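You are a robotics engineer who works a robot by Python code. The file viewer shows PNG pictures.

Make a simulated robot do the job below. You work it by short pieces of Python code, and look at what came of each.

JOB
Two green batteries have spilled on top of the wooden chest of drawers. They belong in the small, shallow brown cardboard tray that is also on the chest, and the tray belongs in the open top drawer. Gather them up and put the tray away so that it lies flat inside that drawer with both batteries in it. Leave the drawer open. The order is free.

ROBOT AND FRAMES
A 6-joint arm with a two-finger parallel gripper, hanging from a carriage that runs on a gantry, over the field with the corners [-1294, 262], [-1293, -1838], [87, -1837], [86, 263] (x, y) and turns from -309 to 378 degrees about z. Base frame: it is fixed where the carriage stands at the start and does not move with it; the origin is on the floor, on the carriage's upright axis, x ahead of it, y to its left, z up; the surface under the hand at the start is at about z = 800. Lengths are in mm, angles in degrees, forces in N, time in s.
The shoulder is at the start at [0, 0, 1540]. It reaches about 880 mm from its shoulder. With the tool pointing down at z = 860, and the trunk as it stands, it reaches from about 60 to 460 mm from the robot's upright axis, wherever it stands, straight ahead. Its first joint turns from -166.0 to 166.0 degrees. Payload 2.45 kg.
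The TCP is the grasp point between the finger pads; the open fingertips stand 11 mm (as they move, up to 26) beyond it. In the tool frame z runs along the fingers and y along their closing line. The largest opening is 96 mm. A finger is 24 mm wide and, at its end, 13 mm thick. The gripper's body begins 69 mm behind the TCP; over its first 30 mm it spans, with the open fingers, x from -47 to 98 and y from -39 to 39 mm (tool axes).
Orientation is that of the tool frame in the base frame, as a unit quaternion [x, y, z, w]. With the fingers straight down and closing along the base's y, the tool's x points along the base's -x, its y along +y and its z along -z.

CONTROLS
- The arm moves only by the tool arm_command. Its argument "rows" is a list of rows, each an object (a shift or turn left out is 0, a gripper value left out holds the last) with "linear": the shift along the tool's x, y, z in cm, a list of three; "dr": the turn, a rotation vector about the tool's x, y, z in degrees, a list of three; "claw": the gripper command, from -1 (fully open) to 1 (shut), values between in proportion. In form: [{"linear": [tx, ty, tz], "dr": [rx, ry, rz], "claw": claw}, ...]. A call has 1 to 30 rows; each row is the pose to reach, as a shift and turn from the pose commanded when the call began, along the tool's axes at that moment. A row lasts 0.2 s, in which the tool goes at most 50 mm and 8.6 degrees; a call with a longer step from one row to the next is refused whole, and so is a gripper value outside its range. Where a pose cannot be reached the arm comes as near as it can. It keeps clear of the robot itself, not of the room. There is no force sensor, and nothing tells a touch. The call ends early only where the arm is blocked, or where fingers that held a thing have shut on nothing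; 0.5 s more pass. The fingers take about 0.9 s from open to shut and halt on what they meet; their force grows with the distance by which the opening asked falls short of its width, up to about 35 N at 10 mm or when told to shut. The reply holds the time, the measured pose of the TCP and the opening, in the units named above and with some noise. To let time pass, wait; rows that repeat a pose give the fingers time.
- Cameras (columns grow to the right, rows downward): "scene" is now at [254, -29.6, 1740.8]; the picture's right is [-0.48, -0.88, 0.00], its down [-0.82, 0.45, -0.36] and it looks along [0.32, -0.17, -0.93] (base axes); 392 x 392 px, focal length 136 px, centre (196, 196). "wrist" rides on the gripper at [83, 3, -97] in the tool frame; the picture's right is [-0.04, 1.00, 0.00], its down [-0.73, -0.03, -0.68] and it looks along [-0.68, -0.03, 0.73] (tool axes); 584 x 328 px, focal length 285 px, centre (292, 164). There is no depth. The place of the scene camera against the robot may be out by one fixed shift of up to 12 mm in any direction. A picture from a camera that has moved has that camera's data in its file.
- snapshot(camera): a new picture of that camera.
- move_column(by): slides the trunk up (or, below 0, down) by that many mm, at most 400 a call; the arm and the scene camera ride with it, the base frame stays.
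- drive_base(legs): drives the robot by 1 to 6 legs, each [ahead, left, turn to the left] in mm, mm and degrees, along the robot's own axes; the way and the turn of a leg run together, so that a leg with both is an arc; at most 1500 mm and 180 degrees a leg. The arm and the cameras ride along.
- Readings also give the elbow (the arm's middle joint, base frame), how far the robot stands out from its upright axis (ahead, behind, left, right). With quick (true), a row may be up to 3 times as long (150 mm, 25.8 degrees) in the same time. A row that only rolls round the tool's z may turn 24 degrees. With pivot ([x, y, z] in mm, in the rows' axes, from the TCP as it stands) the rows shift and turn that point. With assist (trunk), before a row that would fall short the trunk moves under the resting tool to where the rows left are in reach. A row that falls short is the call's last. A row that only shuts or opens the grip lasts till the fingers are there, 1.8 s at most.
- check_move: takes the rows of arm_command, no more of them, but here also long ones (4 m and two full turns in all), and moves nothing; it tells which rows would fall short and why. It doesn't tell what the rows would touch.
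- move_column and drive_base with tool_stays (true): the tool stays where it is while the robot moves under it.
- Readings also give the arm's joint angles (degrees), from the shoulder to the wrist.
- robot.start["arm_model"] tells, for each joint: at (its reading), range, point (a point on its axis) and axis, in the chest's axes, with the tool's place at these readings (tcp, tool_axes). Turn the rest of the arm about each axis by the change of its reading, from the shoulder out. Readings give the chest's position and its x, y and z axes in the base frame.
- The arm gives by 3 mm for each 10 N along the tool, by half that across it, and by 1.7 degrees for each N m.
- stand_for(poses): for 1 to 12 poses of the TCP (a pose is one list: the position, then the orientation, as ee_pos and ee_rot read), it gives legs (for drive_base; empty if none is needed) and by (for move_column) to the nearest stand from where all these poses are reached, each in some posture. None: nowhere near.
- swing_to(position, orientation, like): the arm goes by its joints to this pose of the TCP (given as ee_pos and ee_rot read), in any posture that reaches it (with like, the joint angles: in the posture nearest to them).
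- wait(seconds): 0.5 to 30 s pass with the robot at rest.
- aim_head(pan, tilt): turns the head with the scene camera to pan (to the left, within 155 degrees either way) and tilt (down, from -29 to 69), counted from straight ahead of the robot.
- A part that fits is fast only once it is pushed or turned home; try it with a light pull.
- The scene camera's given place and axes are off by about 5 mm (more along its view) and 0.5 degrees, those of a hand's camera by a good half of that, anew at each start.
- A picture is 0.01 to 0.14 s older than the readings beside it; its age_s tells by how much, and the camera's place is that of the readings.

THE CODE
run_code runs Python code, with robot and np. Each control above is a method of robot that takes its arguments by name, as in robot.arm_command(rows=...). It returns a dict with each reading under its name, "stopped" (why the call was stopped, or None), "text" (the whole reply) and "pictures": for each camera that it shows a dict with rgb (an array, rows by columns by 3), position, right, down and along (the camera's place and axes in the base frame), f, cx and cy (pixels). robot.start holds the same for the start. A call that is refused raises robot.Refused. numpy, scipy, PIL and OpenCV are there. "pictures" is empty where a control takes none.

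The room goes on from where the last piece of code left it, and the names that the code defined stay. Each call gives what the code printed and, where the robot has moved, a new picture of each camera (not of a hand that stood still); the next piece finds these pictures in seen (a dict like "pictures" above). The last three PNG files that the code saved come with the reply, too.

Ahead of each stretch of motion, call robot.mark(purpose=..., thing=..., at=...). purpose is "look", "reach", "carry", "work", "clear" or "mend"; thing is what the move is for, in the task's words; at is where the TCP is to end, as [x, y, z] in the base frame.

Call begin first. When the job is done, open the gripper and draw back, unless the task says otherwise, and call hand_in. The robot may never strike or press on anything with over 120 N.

Request:
begin()

```text
The code runs in /workdir/runs/start0.
t: 0.0
ee_pos: [318.3, -327.6, 1010.2]
ee_rot: [0.0, 1.0, -0.001, 0.0]
gripper_width: 96.1
joint angles: [45.8, 19.4, 0.0, 80.0, 0.0, -99.4, -45.8]
elbow: [104.7, -109.3, 1217.1]
trunk travel left (down, up): [-574.0, 28.0]
robot x, y, heading: [-0.5, 0.4, -0.2]
stands out: [372.0, 97.0, 97.0, 397.0]
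chest position: [0.5, -0.0, 1540.6]
chest axes: [[1.0, 0.0, 0.0], [0.0, 1.0, 0.0], [0.0, 0.0, 1.0]]
head pan, tilt: [-28.7, 68.8]
at 0 s; pictures: scene, wrist
```

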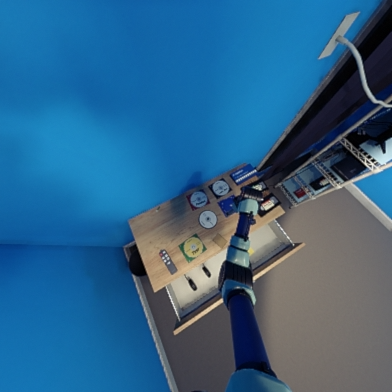

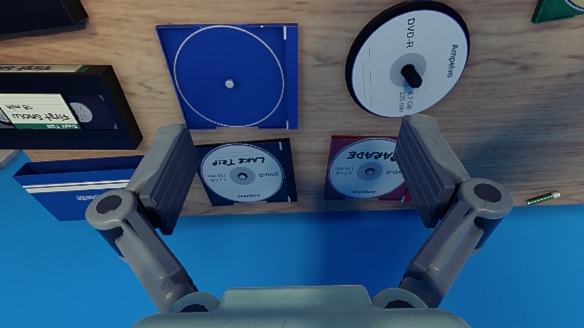

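```python
from PIL import Image
import json
s=robot.start
for k,v in s.items():
    if k!='pictures': print(k,v)
for c,p in s['pictures'].items():
    print(c,{k:v for k,v in p.items() if k!='rgb'})
def crop(p,box,sc,name):
    im=Image.fromarray(p['rgb']).crop(box)
    im=im.resize((int(im.width*sc),int(im.height*sc)),Image.BICUBIC)
    im.save(name)
crop(s['pictures']['scene'],(115,150,315,350),5,'a.png')
crop(s['pictures']['wrist'],(0,0,584,328),2,'b.png')
```

```text
stopped None
text t: 0.0
ee_pos: [318.3, -327.6, 1010.2]
ee_rot: [0.0, 1.0, -0.001, 0.0]
gripper_width: 96.1
joint angles: [45.8, 19.4, 0.0, 80.0, 0.0, -99.4, -45.8]
elbow: [104.7, -109.3, 1217.1]
trunk travel left (down, up): [-574.0, 28.0]
robot x, y, heading: [-0.5, 0.4, -0.2]
stands out: [372.0, 97.0, 97.0, 397.0]
chest position: [0.5, -0.0, 1540.6]
chest axes: [[1.0, 0.0, 0.0], [0.0, 1.0, 0.0], [0.0, 0.0, 1.0]]
head pan, tilt: [-28.7, 68.8]
t 0.0
ee_pos [318.3, -327.6, 1010.2]
ee_rot [0.0, 1.0, -0.001, 0.0]
gripper_width 96.1
joint angles [45.8, 19.4, 0.0, 80.0, 0.0, -99.4, -45.8]
elbow [104.7, -109.3, 1217.1]
trunk travel left (down, up) [-574.0, 28.0]
robot x, y, heading [-0.5, 0.4, -0.2]
stands out [372.0, 97.0, 97.0, 397.0]
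chest position [0.5, -0.0, 1540.6]
chest axes [[1.0, 0.0, 0.0], [0.0, 1.0, 0.0], [0.0, 0.0, 1.0]]
head pan, tilt [-28.7, 68.8]
arm_model {'at': [45.76, 19.37, 0.0, 80.04, 0.0, -99.41, -45.76], 'range': [[-164.0, 164.0], [-66.0, 124.0], [0.0, 0.0], [2.0, 147.0], [-164.0, 164.0], [-115.0, 55.0], [-172.0, 172.0]], 'point': [[0.0, 0.0, 100.9], [0.0, 0.0, 0.0], [24.6, -25.2, -100.2], [105.9, -108.8, -321.8], [177.0, -181.8, -341.9], [319.3, -327.9, -308.1], [319.3, -327.9, -378.1]], 'axis': [[0.0, 0.0, -1.0], [-0.7164, -0.6977, 0.0], [0.0, 0.0, 0.0], [-0.7164, -0.6977, 0.0], [0.6883, -0.7068, 0.1635], [-0.7164, -0.6977, 0.0001], [0.0, 0.0, -1.0]], 'slides': [False, False, False, False, False, False, False], 'tcp': [319.3, -327.9, -529.7], 'tool_axes': [[-1.0, 0.0, 0.0], [0.0, 1.0, 0.0], [0.0, 0.0, -1.0]]}
scene {'position': array([ 254. ,  -29.6, 1740.8]), 'right': array([-0.4807, -0.8769,  0.    ]), 'down': array([-0.8173,  0.448 , -0.3624]), 'along': array([ 0.3178, -0.1742, -0.932 ]), 'f': 136.5, 'cx': 196.0, 'cy': 196.0, 'age_s': 0.042}
wrist {'position': array([ 237.2, -324.4, 1108.8]), 'right': array([3.960e-02, 9.992e-01, 5.000e-04]), 'down': array([ 0.7344, -0.0294,  0.678 ]), 'along': array([ 0.6775, -0.0265, -0.735 ]), 'f': 285.4, 'cx': 292.0, 'cy': 164.0, 'age_s': 0.029}
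at 0 s; pictures: a.png, b.png
```

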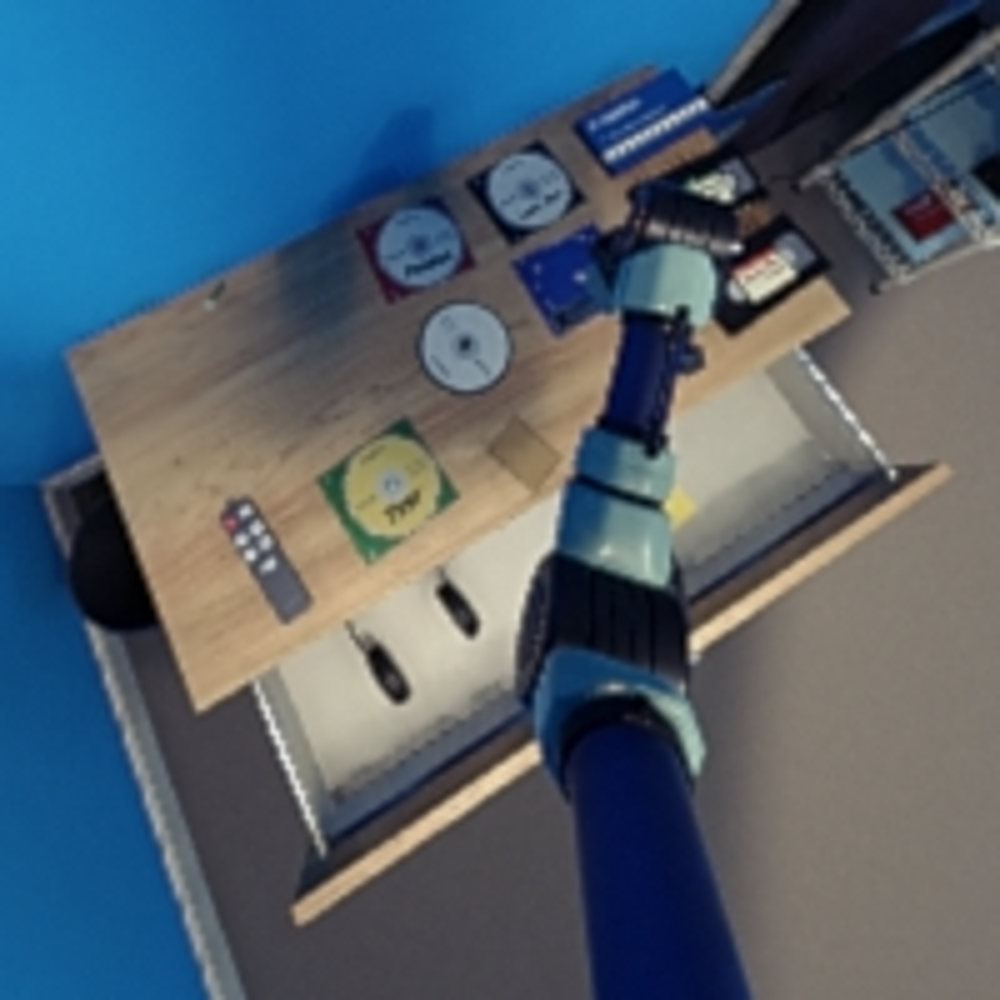

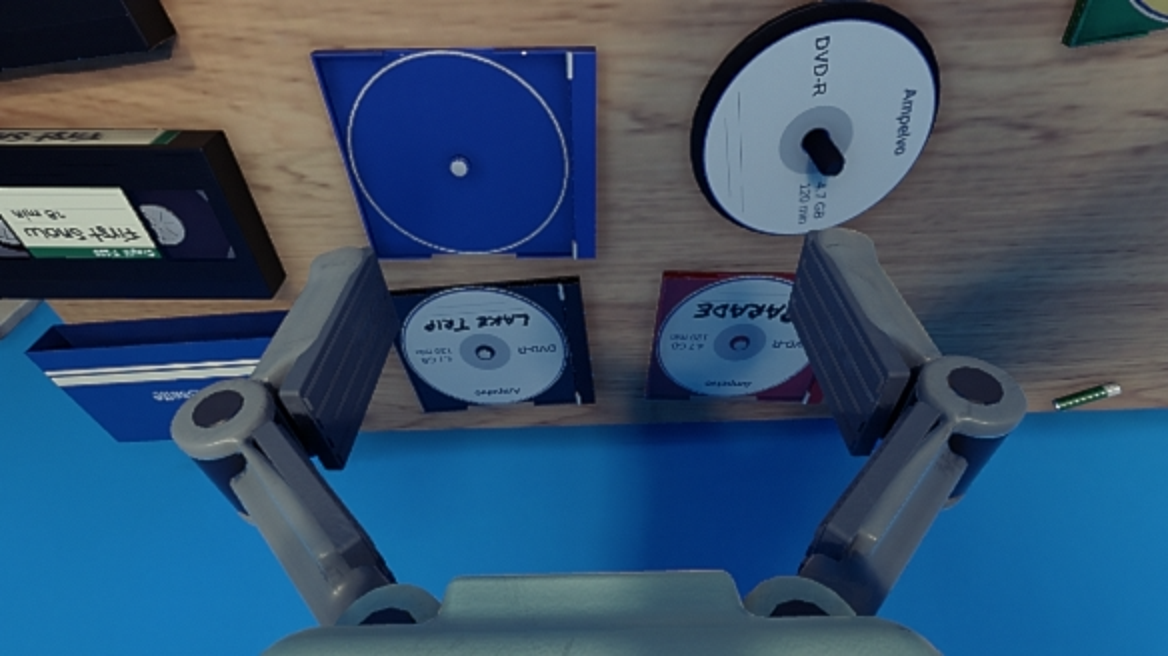

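```python
import cv2
from scipy.spatial.transform import Rotation as R
def ray(p,u,v):
    d=p['along']+p['right']*(u-p['cx'])/p['f']+p['down']*(v-p['cy'])/p['f']
    return np.array(p['position'],float),d
def px2w(p,u,v,z):
    o,d=ray(p,u,v); return o+d*(z-o[2])/d[2]
def w2px(p,X):
    X=np.asarray(X,float)-p['position']
    a=X@p['along']
    return np.stack([p['cx']+p['f']*(X@p['right'])/a,p['cy']+p['f']*(X@p['down'])/a],-1)
def ortho(p,z,xr,yr,res,name=None,grid=50):
    # picture: up=+x, left=+y
    xs=np.arange(xr[1],xr[0],-res); ys=np.arange(yr[1],yr[0],-res)
    X,Y=np.meshgrid(xs,ys,indexing='ij')
    uv=w2px(p,np.stack([X,Y,np.full_like(X,z)],-1)).astype(np.float32)
    im=cv2.remap(np.ascontiguousarray(p['rgb']),uv[...,0]-0.5,uv[...,1]-0.5,cv2.INTER_CUBIC)
    if grid:
        for x in np.arange(np.ceil(xr[0]/grid)*grid,xr[1],grid):
            r=int(round((xr[1]-x)/res)); cv2.line(im,(0,r),(8,r),(255,255,0),1); cv2.putText(im,str(int(x)),(10,r+4),0,0.4,(255,255,0),1)
            for y in np.arange(np.ceil(yr[0]/grid)*grid,yr[1],grid):
                c=int(round((yr[1]-y)/res)); cv2.circle(im,(c,r),1,(255,0,0),-1)
        for y in np.arange(np.ceil(yr[0]/grid)*grid,yr[1],grid):
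            c=int(round((yr[1]-y)/res)); cv2.line(im,(c,0),(c,8),(255,255,0),1); cv2.putText(im,str(int(y)),(c-14,20),0,0.4,(255,255,0),1)
    if name: Image.fromarray(im).save(name)
    return im
S0=s['pictures']['scene'];W0=s['pictures']['wrist']
ortho(S0,800,(-100,700),(-750,450),1.0,'a.png',100)
ortho(W0,800,(150,700),(-750,450),1.0,'b.png',100)
print(px2w(W0,544,198,807),px2w(S0,158,209,807))
```

```text
[606.47366883  69.01948036 807.        ] [615.1314502   79.17459289 807.        ]
at 0 s; pictures: a.png, b.png
```

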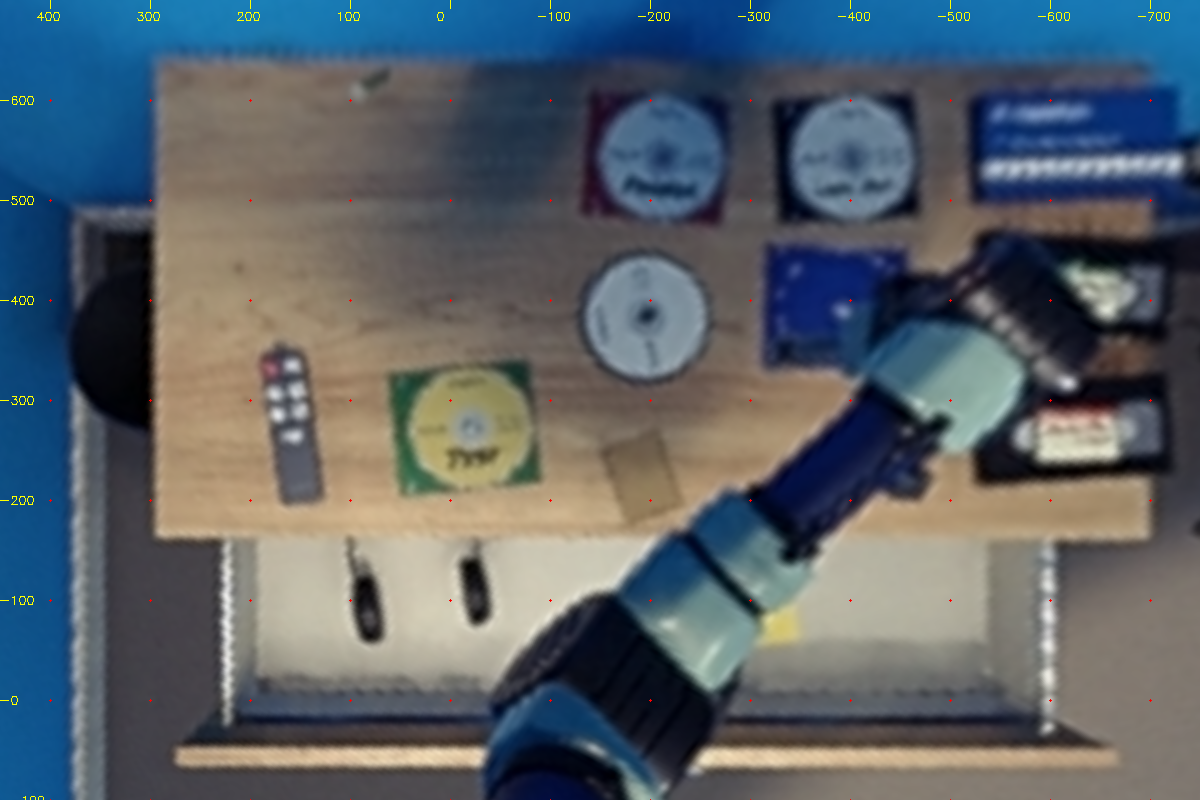

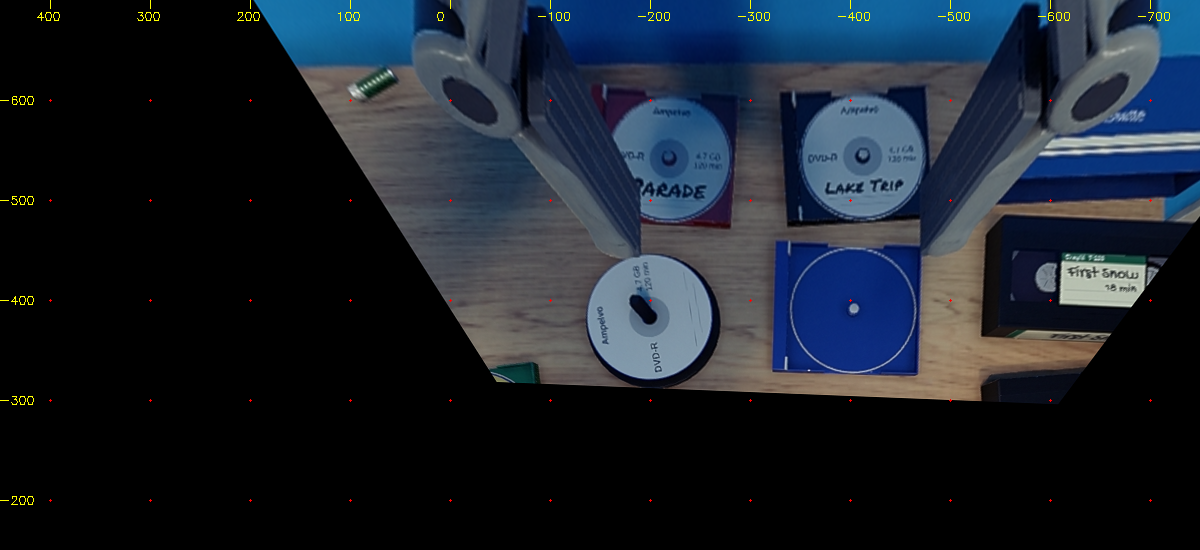

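```python
def avg(cam,n=6):
    ps=[robot.snapshot(camera=cam)['pictures'][cam] for i in range(n)]
    p=dict(ps[-1]); p['rgb']=np.clip(np.mean([q['rgb'].astype(float) for q in ps],0)+0.5,0,255).astype(np.uint8)
    for k in ['position','right','down','along']:
        p[k]=np.mean([q[k] for q in ps],0)
    return p
S0=avg('scene',8);W0=avg('wrist',4)
crop(S0,(0,0,392,392),3,'a.png')
crop(S0,(190,170,290,270),10,'b.png')
crop(W0,(504,170,584,230),12,'c.png')
print(robot.snapshot(camera='scene')['text'])
```

```text
taken
at 0 s; pictures: a.png, b.png, c.png
```

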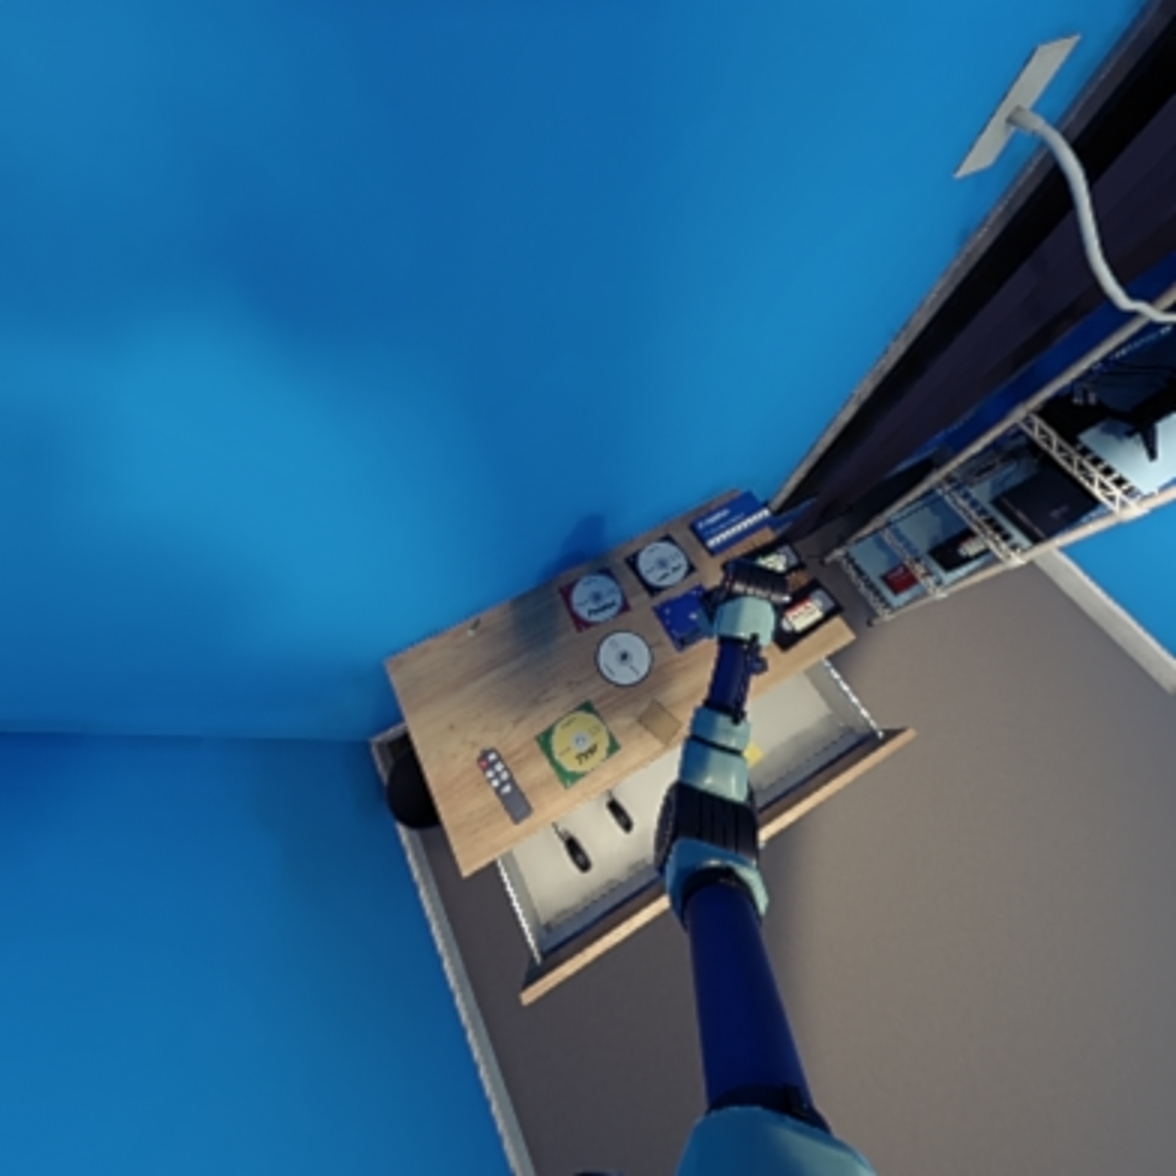

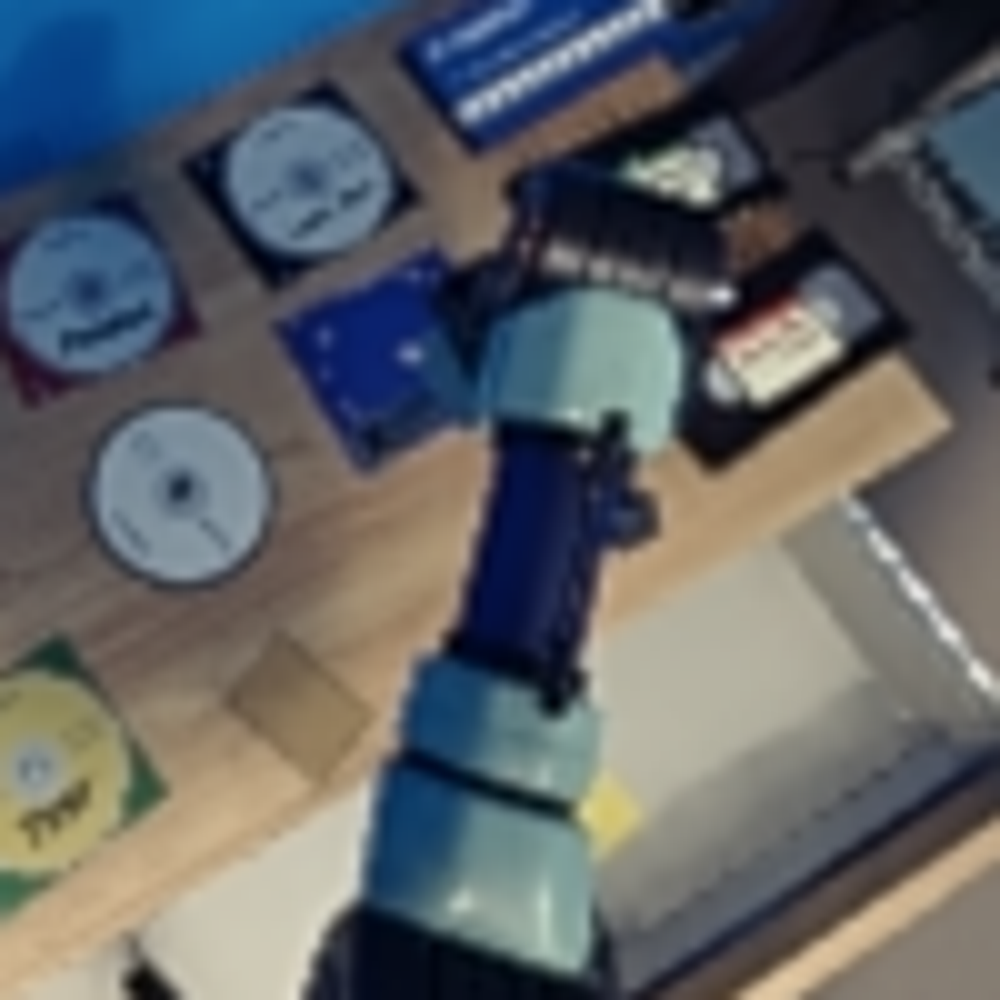

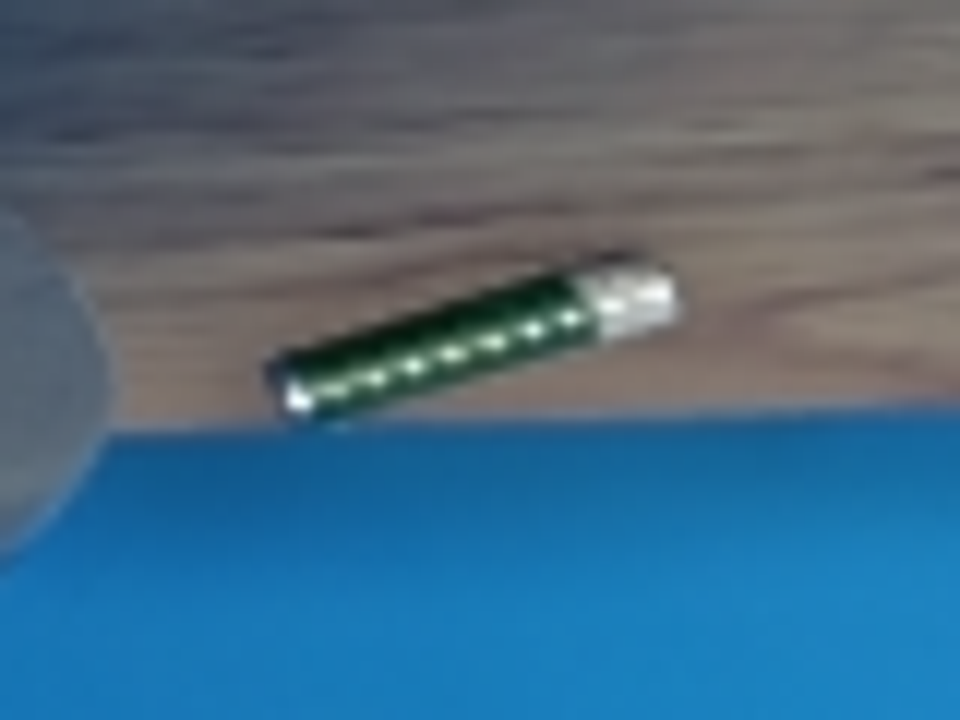

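```python
from scipy.optimize import least_squares
AM=s['arm_model']
def fk(q,chest=(0,0,1540.6),head=0):
    T=np.eye(4); pts=[]
    for i in range(7):
        a=np.array(AM['axis'][i]); p=np.array(AM['point'][i])
        pts.append((T@np.r_[p,1])[:3])
        if np.linalg.norm(a)<.5: continue
        Rm=R.from_rotvec(a/np.linalg.norm(a)*np.radians(q[i]-AM['at'][i])).as_matrix()
        M=np.eye(4);M[:3,:3]=Rm;M[:3,3]=p-Rm@p
        T=T@M
    H=R.from_euler('z',head,degrees=True).as_matrix()
    tcp=(T@np.r_[AM['tcp'],1])[:3]
    return H@tcp+chest,H@T[:3,:3]@np.array(AM['tool_axes']).T,np.array(pts)@H.T+chest
idx=[0,1,3,4,5,6]
def ik(pos,Rm,chest,q0,head=0):
    def f(x):
        q=np.zeros(7);q[idx]=x
        p,r,_=fk(q,chest,head)
        return np.r_[p-pos,300*R.from_matrix(r@Rm.T).as_rotvec()]
    lo=np.array(AM['range'])[idx,0];hi=np.array(AM['range'])[idx,1]
    r=least_squares(f,np.clip(np.array(q0,float)[idx],lo+.01,hi-.01),bounds=(lo,hi))
    q=np.zeros(7);q[idx]=r.x
    return q,np.linalg.norm(r.fun)
R0=np.diag([-1.,1,-1])
def ori(yaw,ty=0,tx=0):
    return R.from_euler('z',yaw,degrees=True).as_matrix()@R0@R.from_euler('x',tx,degrees=True).as_matrix()@R.from_euler('y',ty,degrees=True).as_matrix()
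def pose(p,Rm): return list(map(float,p))+list(map(float,R.from_matrix(Rm).as_quat()))
np.set_printoptions(precision=2,suppress=True,linewidth=150)
a=px2w(W0,504+290/12,170+390/12,806);b=px2w(W0,504+665/12,170+292/12,806)
print(a,b,np.linalg.norm(a-b),np.degrees(np.arctan2(*(b-a)[[1,0]])))
Rg=ori(-60,-15,-8);print(Rg)
P=[([603,72,828],Rg),([225,-190,840],ori(20)),([225,-190,840],ori(-70)),([220,-380,828],ori(0)),([65,-200,675],ori(90)),([65,-450,675],ori(-90)),([65,-200,675],ori(-90)),([65,-200,880],ori(-90))]
print(robot.stand_for(poses=[pose(*P[0])]))
print(robot.stand_for(poses=[pose(*p) for p in P]))
for ch in [(80,0,1340),(80,0,1380),(0,0,1280),(0,0,1250)]:
    print(ch)
    for p,r in P:
        q,e=ik(np.array(p),r,np.array(ch),[20,20,0,80,0,-90,-20]);print(q,round(e,1),fk(q,ch)[2][3])
ortho(S0,0,(400,800),(400,800),0.5,'a.png',50)
```

```text
[618.26  50.55 806.  ] [599.51  89.99 806.  ] 43.67309417629078 115.42687405016405
[[-0.45  0.86  0.25]
 [ 0.85  0.5  -0.16]
 [-0.26  0.14 -0.96]]
{'stopped': None, 'text': 'legs: [[82.8, -0.2, 0.0]]\nby: -300.0', 'legs': [[82.8, -0.2, 0.0]], 'by': -300.0, 'pictures': {}}
{'stopped': None, 'text': 'legs: [[82.9, -75.2, 0.0]]\nby: -200.0', 'legs': [[82.9, -75.2, 0.0]], 'by': -200.0, 'pictures': {}}
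(80, 0, 1340)
[-12.84  23.49   0.    75.24 -12.   -86.71  73.32] 0.0 [ 250.19   38.75 1029.93]
[  52.65  -15.34    0.    125.9    -0.   -110.56  -72.65] 0.0 [ 44.52  46.41 989.01]
[  52.65  -15.34    0.    125.9    -0.   -110.56   17.35] 0.0 [ 44.52  46.41 989.01]
[  69.77   10.93    0.     95.35   -0.   -106.28  -69.77] 0.0 [115.56 -96.62 999.4 ]
[  85.14  -20.82    0.     98.47   -3.33  -77.56 -172.  ] 28.7 [ 72.19  91.38 996.2 ]
[ 91.91  23.51   0.    47.5   -0.   -71.01  -1.9 ] 0.0 [  74.15 -174.59 1030.02]
[ 94.28 -20.4    0.    98.39  -0.   -77.99  -4.28] 0.0 [ 86.61  88.92 995.53]
[  94.28  -21.15    0.    137.11   -0.   -115.     -4.28] 6.9 [ 86.95  93.42 996.73]
(80, 0, 1380)
[-12.84  23.74   0.    67.34 -12.2  -79.24  74.94] 0.0 [ 251.54   39.06 1070.72]
[  52.65  -16.5     0.    119.22   -0.   -102.72  -72.65] 0.0 [  40.2    52.07 1030.27]
[  52.65  -16.5     0.    119.22   -0.   -102.72   17.35] 0.0 [  40.2    52.07 1030.27]
[ 69.77  10.27   0.    88.7   -0.   -98.97 -69.77] 0.0 [ 114.2   -92.93 1038.24]
[  85.46  -18.25    0.     88.52   -3.55  -70.2  -172.  ] 27.7 [  73.92   75.96 1032.44]
[ 91.91  33.66   0.    20.13  -0.   -53.79  -1.9 ] 0.0 [  72.42 -226.43 1105.63]
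[ 94.28 -17.9    0.    88.5   -0.   -70.6   -4.28] 0.0 [  85.48   73.84 1031.97]
[  94.28  -22.04    0.    130.83   -0.   -108.79   -4.28] 0.0 [  87.34   98.69 1038.22]
(0, 0, 1280)
[-11.02  39.39   0.    59.39 -11.62 -86.4   71.54] 0.0 [ 248.18   48.28 1029.64]
[  40.18   -6.68    0.    125.72   -0.   -115.    -60.18] 29.9 [ -3.77   3.13 924.21]
[  40.18   -6.68    0.    125.72   -0.   -115.     29.82] 29.9 [ -3.77   3.13 924.21]
[  59.93   18.61    0.     96.     -0.   -114.61  -59.93] 0.0 [  73.89 -127.69  956.2 ]
[  71.99  -21.08    0.    110.41   -0.    -89.34 -161.99] 0.0 [-28.87  88.65 936.61]
[ 81.78  19.95   0.    64.99  -0.   -84.94   8.22] 0.0 [  22.14 -153.51  959.76]
[ 71.99 -21.08   0.   110.41  -0.   -89.34  18.01] 0.0 [-28.87  88.65 936.61]
[  71.99  -22.72    0.    144.44   -0.   -115.     18.01] 48.4 [-31.9   97.97 939.42]
(0, 0, 1250)
[-11.02  39.9    0.    64.09 -11.6  -91.5   70.49] 0.0 [ 250.35   48.7  1001.88]
[  40.18   -7.6     0.    129.57   -0.   -115.    -60.18] 51.0 [ -8.16   6.84 894.34]
[  40.18   -7.6     0.    129.57   -0.   -115.     29.82] 51.0 [ -8.16   6.84 894.34]
[  59.93   19.1     0.     98.21   -0.   -115.    -59.93] 20.4 [  75.27 -130.08  927.48]
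[  71.99  -21.49    0.    116.33   -0.    -94.85 -161.99] 0.0 [-29.62  90.97 907.28]
[ 81.78  19.06   0.    72.02  -0.   -91.08   8.22] 0.0 [  21.42 -148.53  927.37]
[ 71.99 -21.49   0.   116.33  -0.   -94.85  18.01] 0.0 [-29.62  90.97 907.28]
[  71.99  -23.17    0.    147.     -0.   -115.     18.01] 68.6 [-32.73 100.51 910.25]
at 0 s; pictures: scene, wrist, a.png
```

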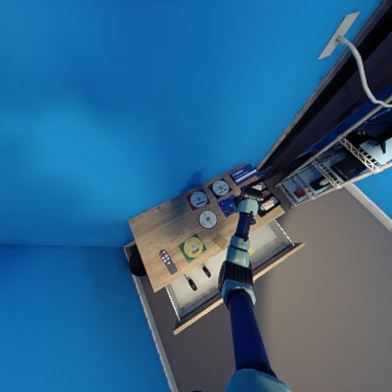

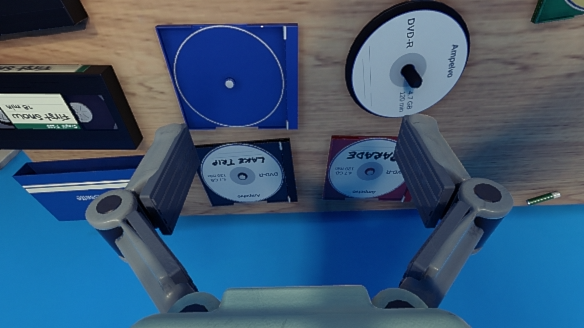

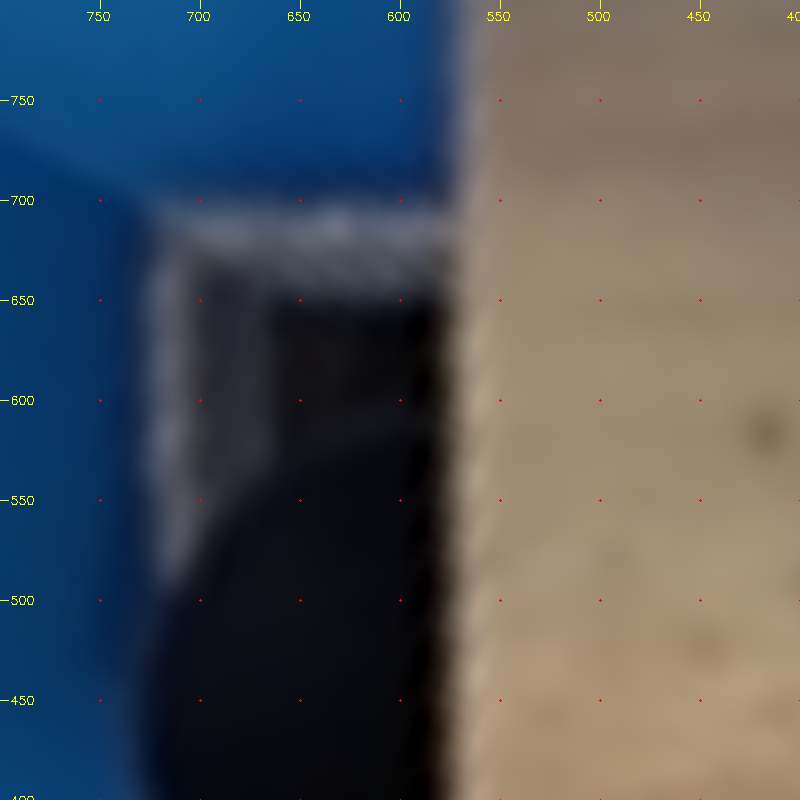

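```python
robot.mark(purpose="reach",thing="green battery",at=[400,-328,1010])
r=robot.drive_base(legs=[[82,0,0]]);print(r['text'])
S1=avg('scene',6);W1=avg('wrist',4)
ortho(S1,800,(-100,700),(-750,450),1.0,'a.png',100)
ortho(W1,800,(150,700),(-750,450),1.0,'b.png',100)
```

```text
t: 1.3
ee_pos: [399.5, -327.6, 1009.9]
ee_rot: [0.0, 1.0, -0.001, 0.0]
gripper_width: 96.1
joint angles: [45.8, 19.4, 0.0, 80.0, 0.0, -99.4, -45.8]
elbow: [186.4, -111.0, 1218.2]
trunk travel left (down, up): [-574.0, 28.0]
robot x, y, heading: [79.6, -1.3, 0.2]
stands out: [372.0, 97.0, 97.0, 397.0]
chest position: [79.2, -0.2, 1540.2]
chest axes: [[1.0, 0.0, 0.0], [0.0, 1.0, 0.0], [0.0, 0.0, 1.0]]
head pan, tilt: [-28.7, 68.8]
at 1 s; pictures: scene, wrist, a.png, b.png
```

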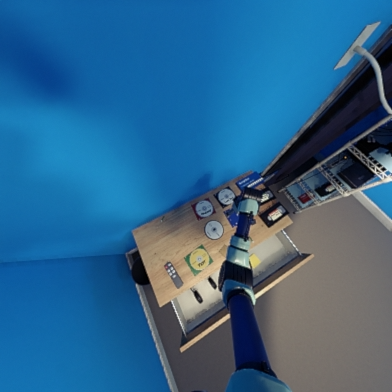

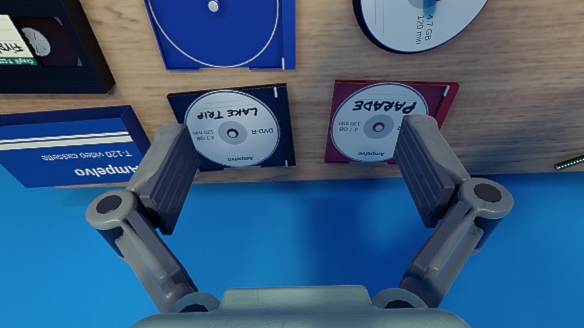

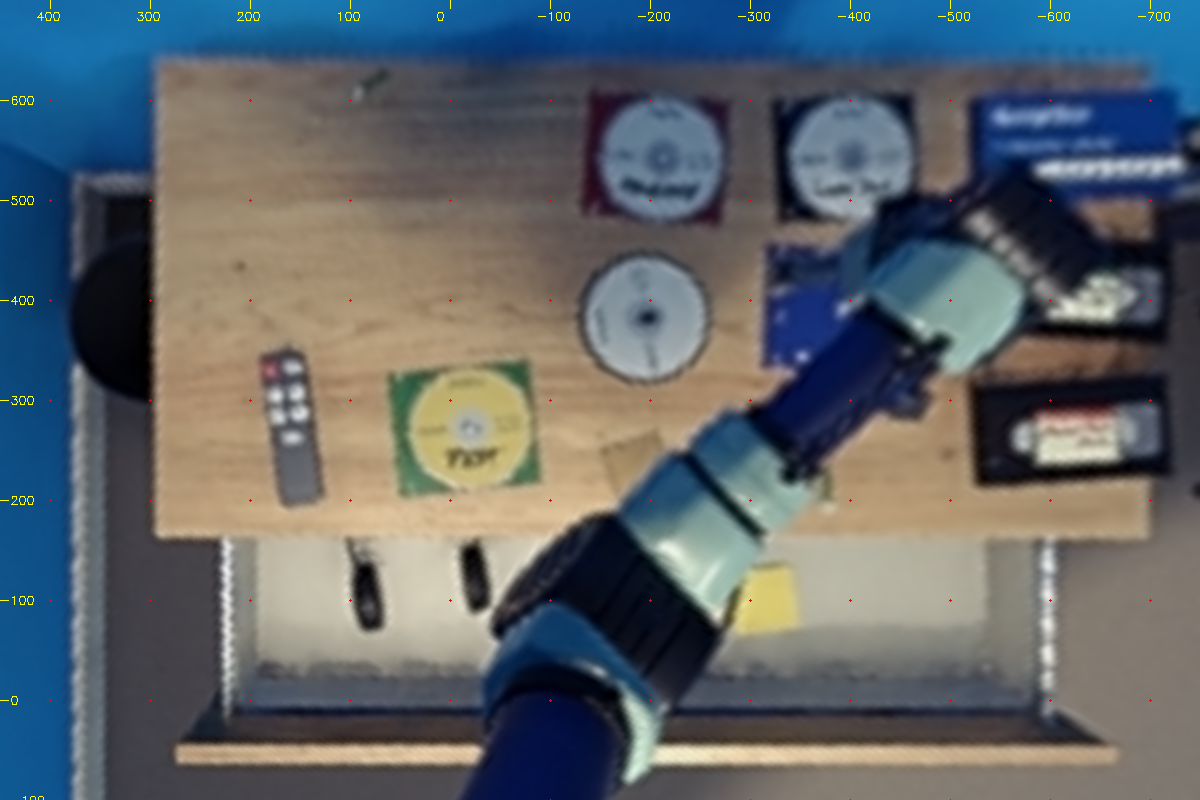

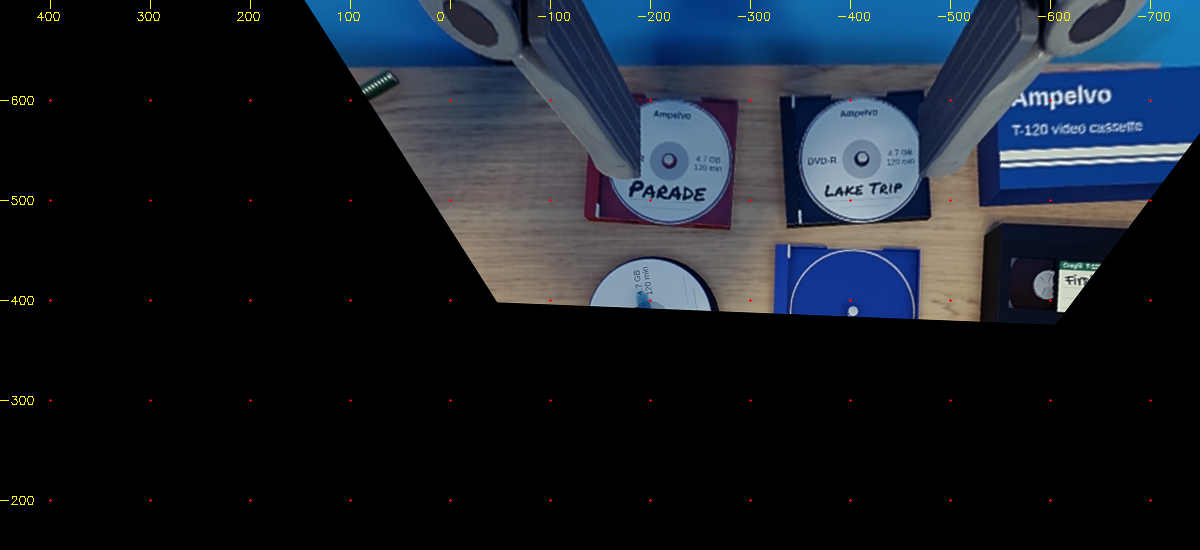

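```python
from scipy.spatial.transform import Slerp
last=r
def cur():
    return np.array(last['ee_pos'],float),R.from_quat(last['ee_rot']).as_matrix()
def clawv(w): return float(np.clip(1-2*w/96.,-1,1))
def plan(wps,step=40,astep=7,start=None,claw=None,ease=True):
    """wps: list of (pos,Rm); corner-rounded path -> rows"""
    p0,Rc=start if start is not None else cur()
    pts=[np.r_[p0,0,0,0]]+[np.r_[np.array(p,float),R.from_matrix(Rc.T@Rm).as_rotvec(degrees=True)] for p,Rm in wps]
    pts=np.array(pts)
    for it in range(3):
        if len(pts)<3: break
        n=[pts[0]]
        for i in range(len(pts)-1):
            if i>0:n.append(.75*pts[i]+.25*pts[i+1])
            if i<len(pts)-2:n.append(.25*pts[i]+.75*pts[i+1])
        n.append(pts[-1]);pts=np.array(n)
    d=np.diff(pts,axis=0)
    L=np.maximum(np.linalg.norm(d[:,:3],axis=1)/step,np.linalg.norm(d[:,3:],axis=1)/astep)+1e-9
    c=np.r_[0,np.cumsum(L)]
    for n in range(1,60):
        w=np.minimum(1,np.minimum(np.arange(n)+1,n-np.arange(n))/2.5) if ease else np.ones(n)
        if w.sum()>=c[-1]: break
    t=np.cumsum(w)/w.sum()*c[-1]
    Q=np.stack([np.interp(t,c,pts[:,k]) for k in range(6)],1)
    rows=[];ab=[]
    for i,qq in enumerate(Q):
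        row={'linear':[float(v) for v in Rc.T@(qq[:3]-p0)/10],'dr':[float(v) for v in qq[3:]]}
        if claw is not None: row['claw']=claw
        rows.append(row);ab.append((qq[:3],Rc@R.from_rotvec(qq[3:],degrees=True).as_matrix()))
    return rows,ab
def go(rows,**k):
    global last
    last=robot.arm_command(rows=rows,**k);print(last['stopped'],last['text'][:330]);return last
sn=[robot.snapshot(camera='wrist') for i in range(3)]
print(sn[0].keys())
for x in sn: print(x['pictures']['wrist']['position'],x['pictures']['wrist']['along']*100)
crop(S1,(235,210,275,250),20,'a.png')
rows,ab=plan([([205,-376,1010],ori(0))],claw=clawv(40))
print(len(rows),robot.check_move(rows=rows)['text'])
robot.mark(purpose="reach",thing="green battery",at=[212,-376,828])
go(rows)
S2=avg('scene',6);W2=avg('wrist',4);L2=last
ortho(W2,800,(150,700),(-750,450),1.0,'b.png',100)
```

```text
dict_keys(['stopped', 'text', 'taken', 'pictures'])
[ 317.1 -324.  1107. ] [ 67.78  -2.56 -73.48]
[ 317.1 -324.  1107. ] [ 67.78  -2.56 -73.48]
[ 317.1 -324.  1107. ] [ 67.78  -2.56 -73.48]
7 every row is in reach
None t: 3.1
ee_pos: [204.2, -375.0, 1010.2]
ee_rot: [0.0, 1.0, -0.001, 0.004]
gripper_width: 40.3
joint angles: [71.8, 8.9, 0.0, 94.6, 0.4, -103.5, -71.7]
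elbow: [111.8, -85.3, 1195.7]
joints allow a turn about the tool's z of: [240.0, -100.0]
trunk travel left (down, up): [-574.0, 28.0]
robot x, y, heading: [79.9, -1.3, 0.2]
stands
at 3 s; pictures: scene, wrist, a.png, b.png
```

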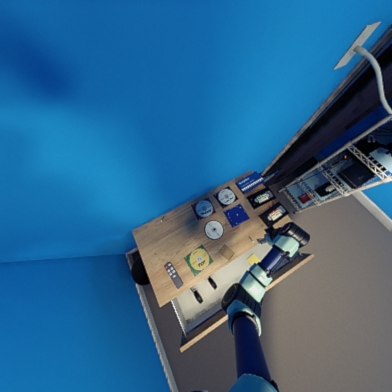

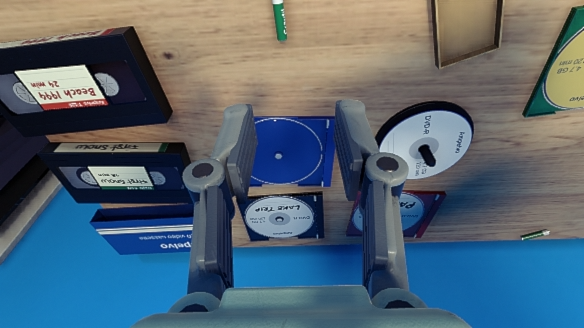

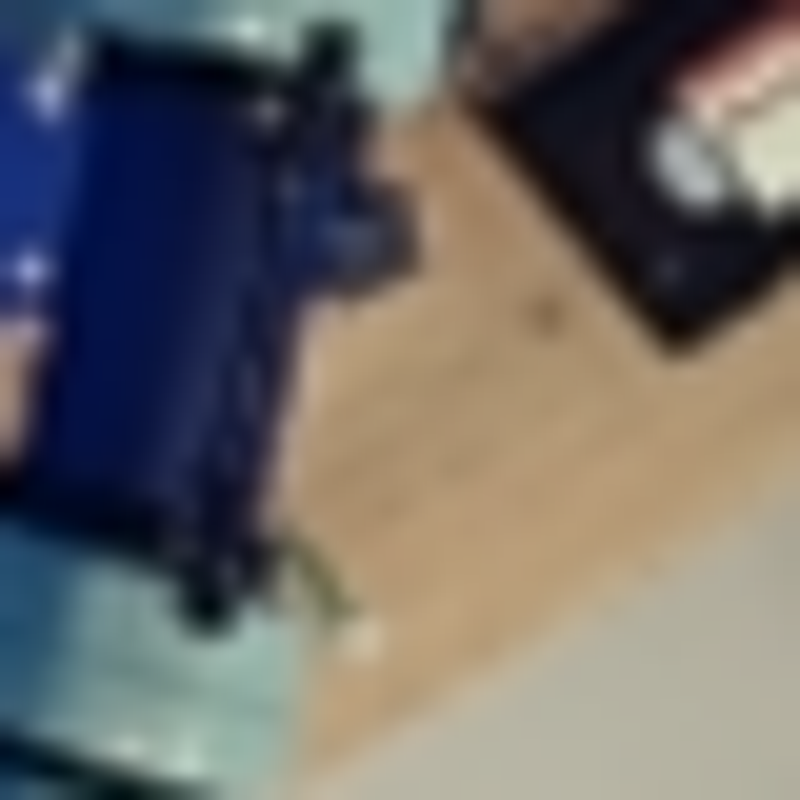

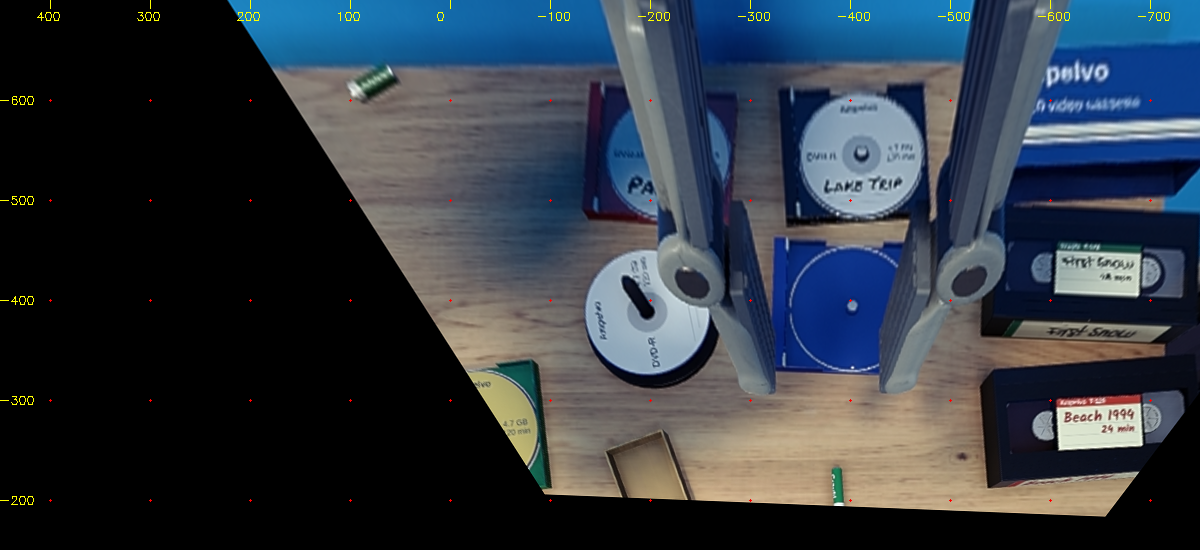

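```python
def hp(im):
    g=cv2.cvtColor(im,cv2.COLOR_RGB2GRAY).astype(np.float32)
    return cv2.GaussianBlur(g,(0,0),1.5)-cv2.GaussianBlur(g,(0,0),10)
def ncc(a,b):
    a=a-a.mean();b=b-b.mean();return (a*b).sum()/np.sqrt((a*a).sum()*(b*b).sum()+1e-9)
def sweep(A,B,xr,yr,zs,res=1.):
    sc=[ncc(hp(ortho(A,z,xr,yr,res,grid=0)),hp(ortho(B,z,xr,yr,res,grid=0))) for z in zs]
    return zs[int(np.argmax(sc))],round(float(max(sc)),2)
zs=np.arange(785,815,.5)
for A,B in [(W0,W2)]:
    for xr,yr in [((350,440),(-130,-40)),((310,335),(-520,-480)),((440,620),(-90,-20)),((620,650),(-460,-300)),((320,440),(-420,-340))]:
        print(xr,yr,sweep(A,B,xr,yr,zs))
print(sweep(W1,W2,(620,650),(-460,-300),zs),sweep(W1,W0,(620,650),(-460,-300),zs),sweep(W1,W2,(410,520),(-130,-50),zs),sweep(W1,W0,(400,600),(-320,-290),zs))
def toolcam(p,L):
    Rm=R.from_quat(L['ee_rot']).as_matrix();q=dict(p)
    q['position']=Rm.T@(p['position']-L['ee_pos'])
    for k in ['right','down','along']:q[k]=Rm.T@p[k]
    return q
for p,L in [(W0,s),(W1,r),(W2,L2)]:
    t=toolcam(p,L);print(t['position'],t['right']*100,t['along']*100)
crop(W2,(172,80,412,240),5,'a.png')
crop(W2,(400,0,540,90),8,'b.png')
ortho(S2,800,(-100,350),(-600,100),0.6,'c.png',50)
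```

```text
(350, 440) (-130, -40) (np.float64(799.5), 0.95)
(310, 335) (-520, -480) (np.float64(800.5), 0.91)
(440, 620) (-90, -20) (np.float64(803.5), 0.04)
(620, 650) (-460, -300) (np.float64(814.5), 0.95)
(320, 440) (-420, -340) (np.float64(804.0), 0.91)
(np.float64(803.5), 0.91) (np.float64(808.0), 0.92) (np.float64(801.0), 0.79) (np.float64(805.0), 0.81)
[ 81.1    3.   -98.61] [-3.96 99.92 -0.25] [-67.75  -2.5   73.51]
[ 82.4    3.41 -97.11] [-3.97 99.92 -0.37] [-67.78  -2.41  73.48]
[ 80.92   3.   -98.26] [-3.97 99.92 -0.19] [-67.73  -2.55  73.52]
at 3 s; pictures: a.png, b.png, c.png
```

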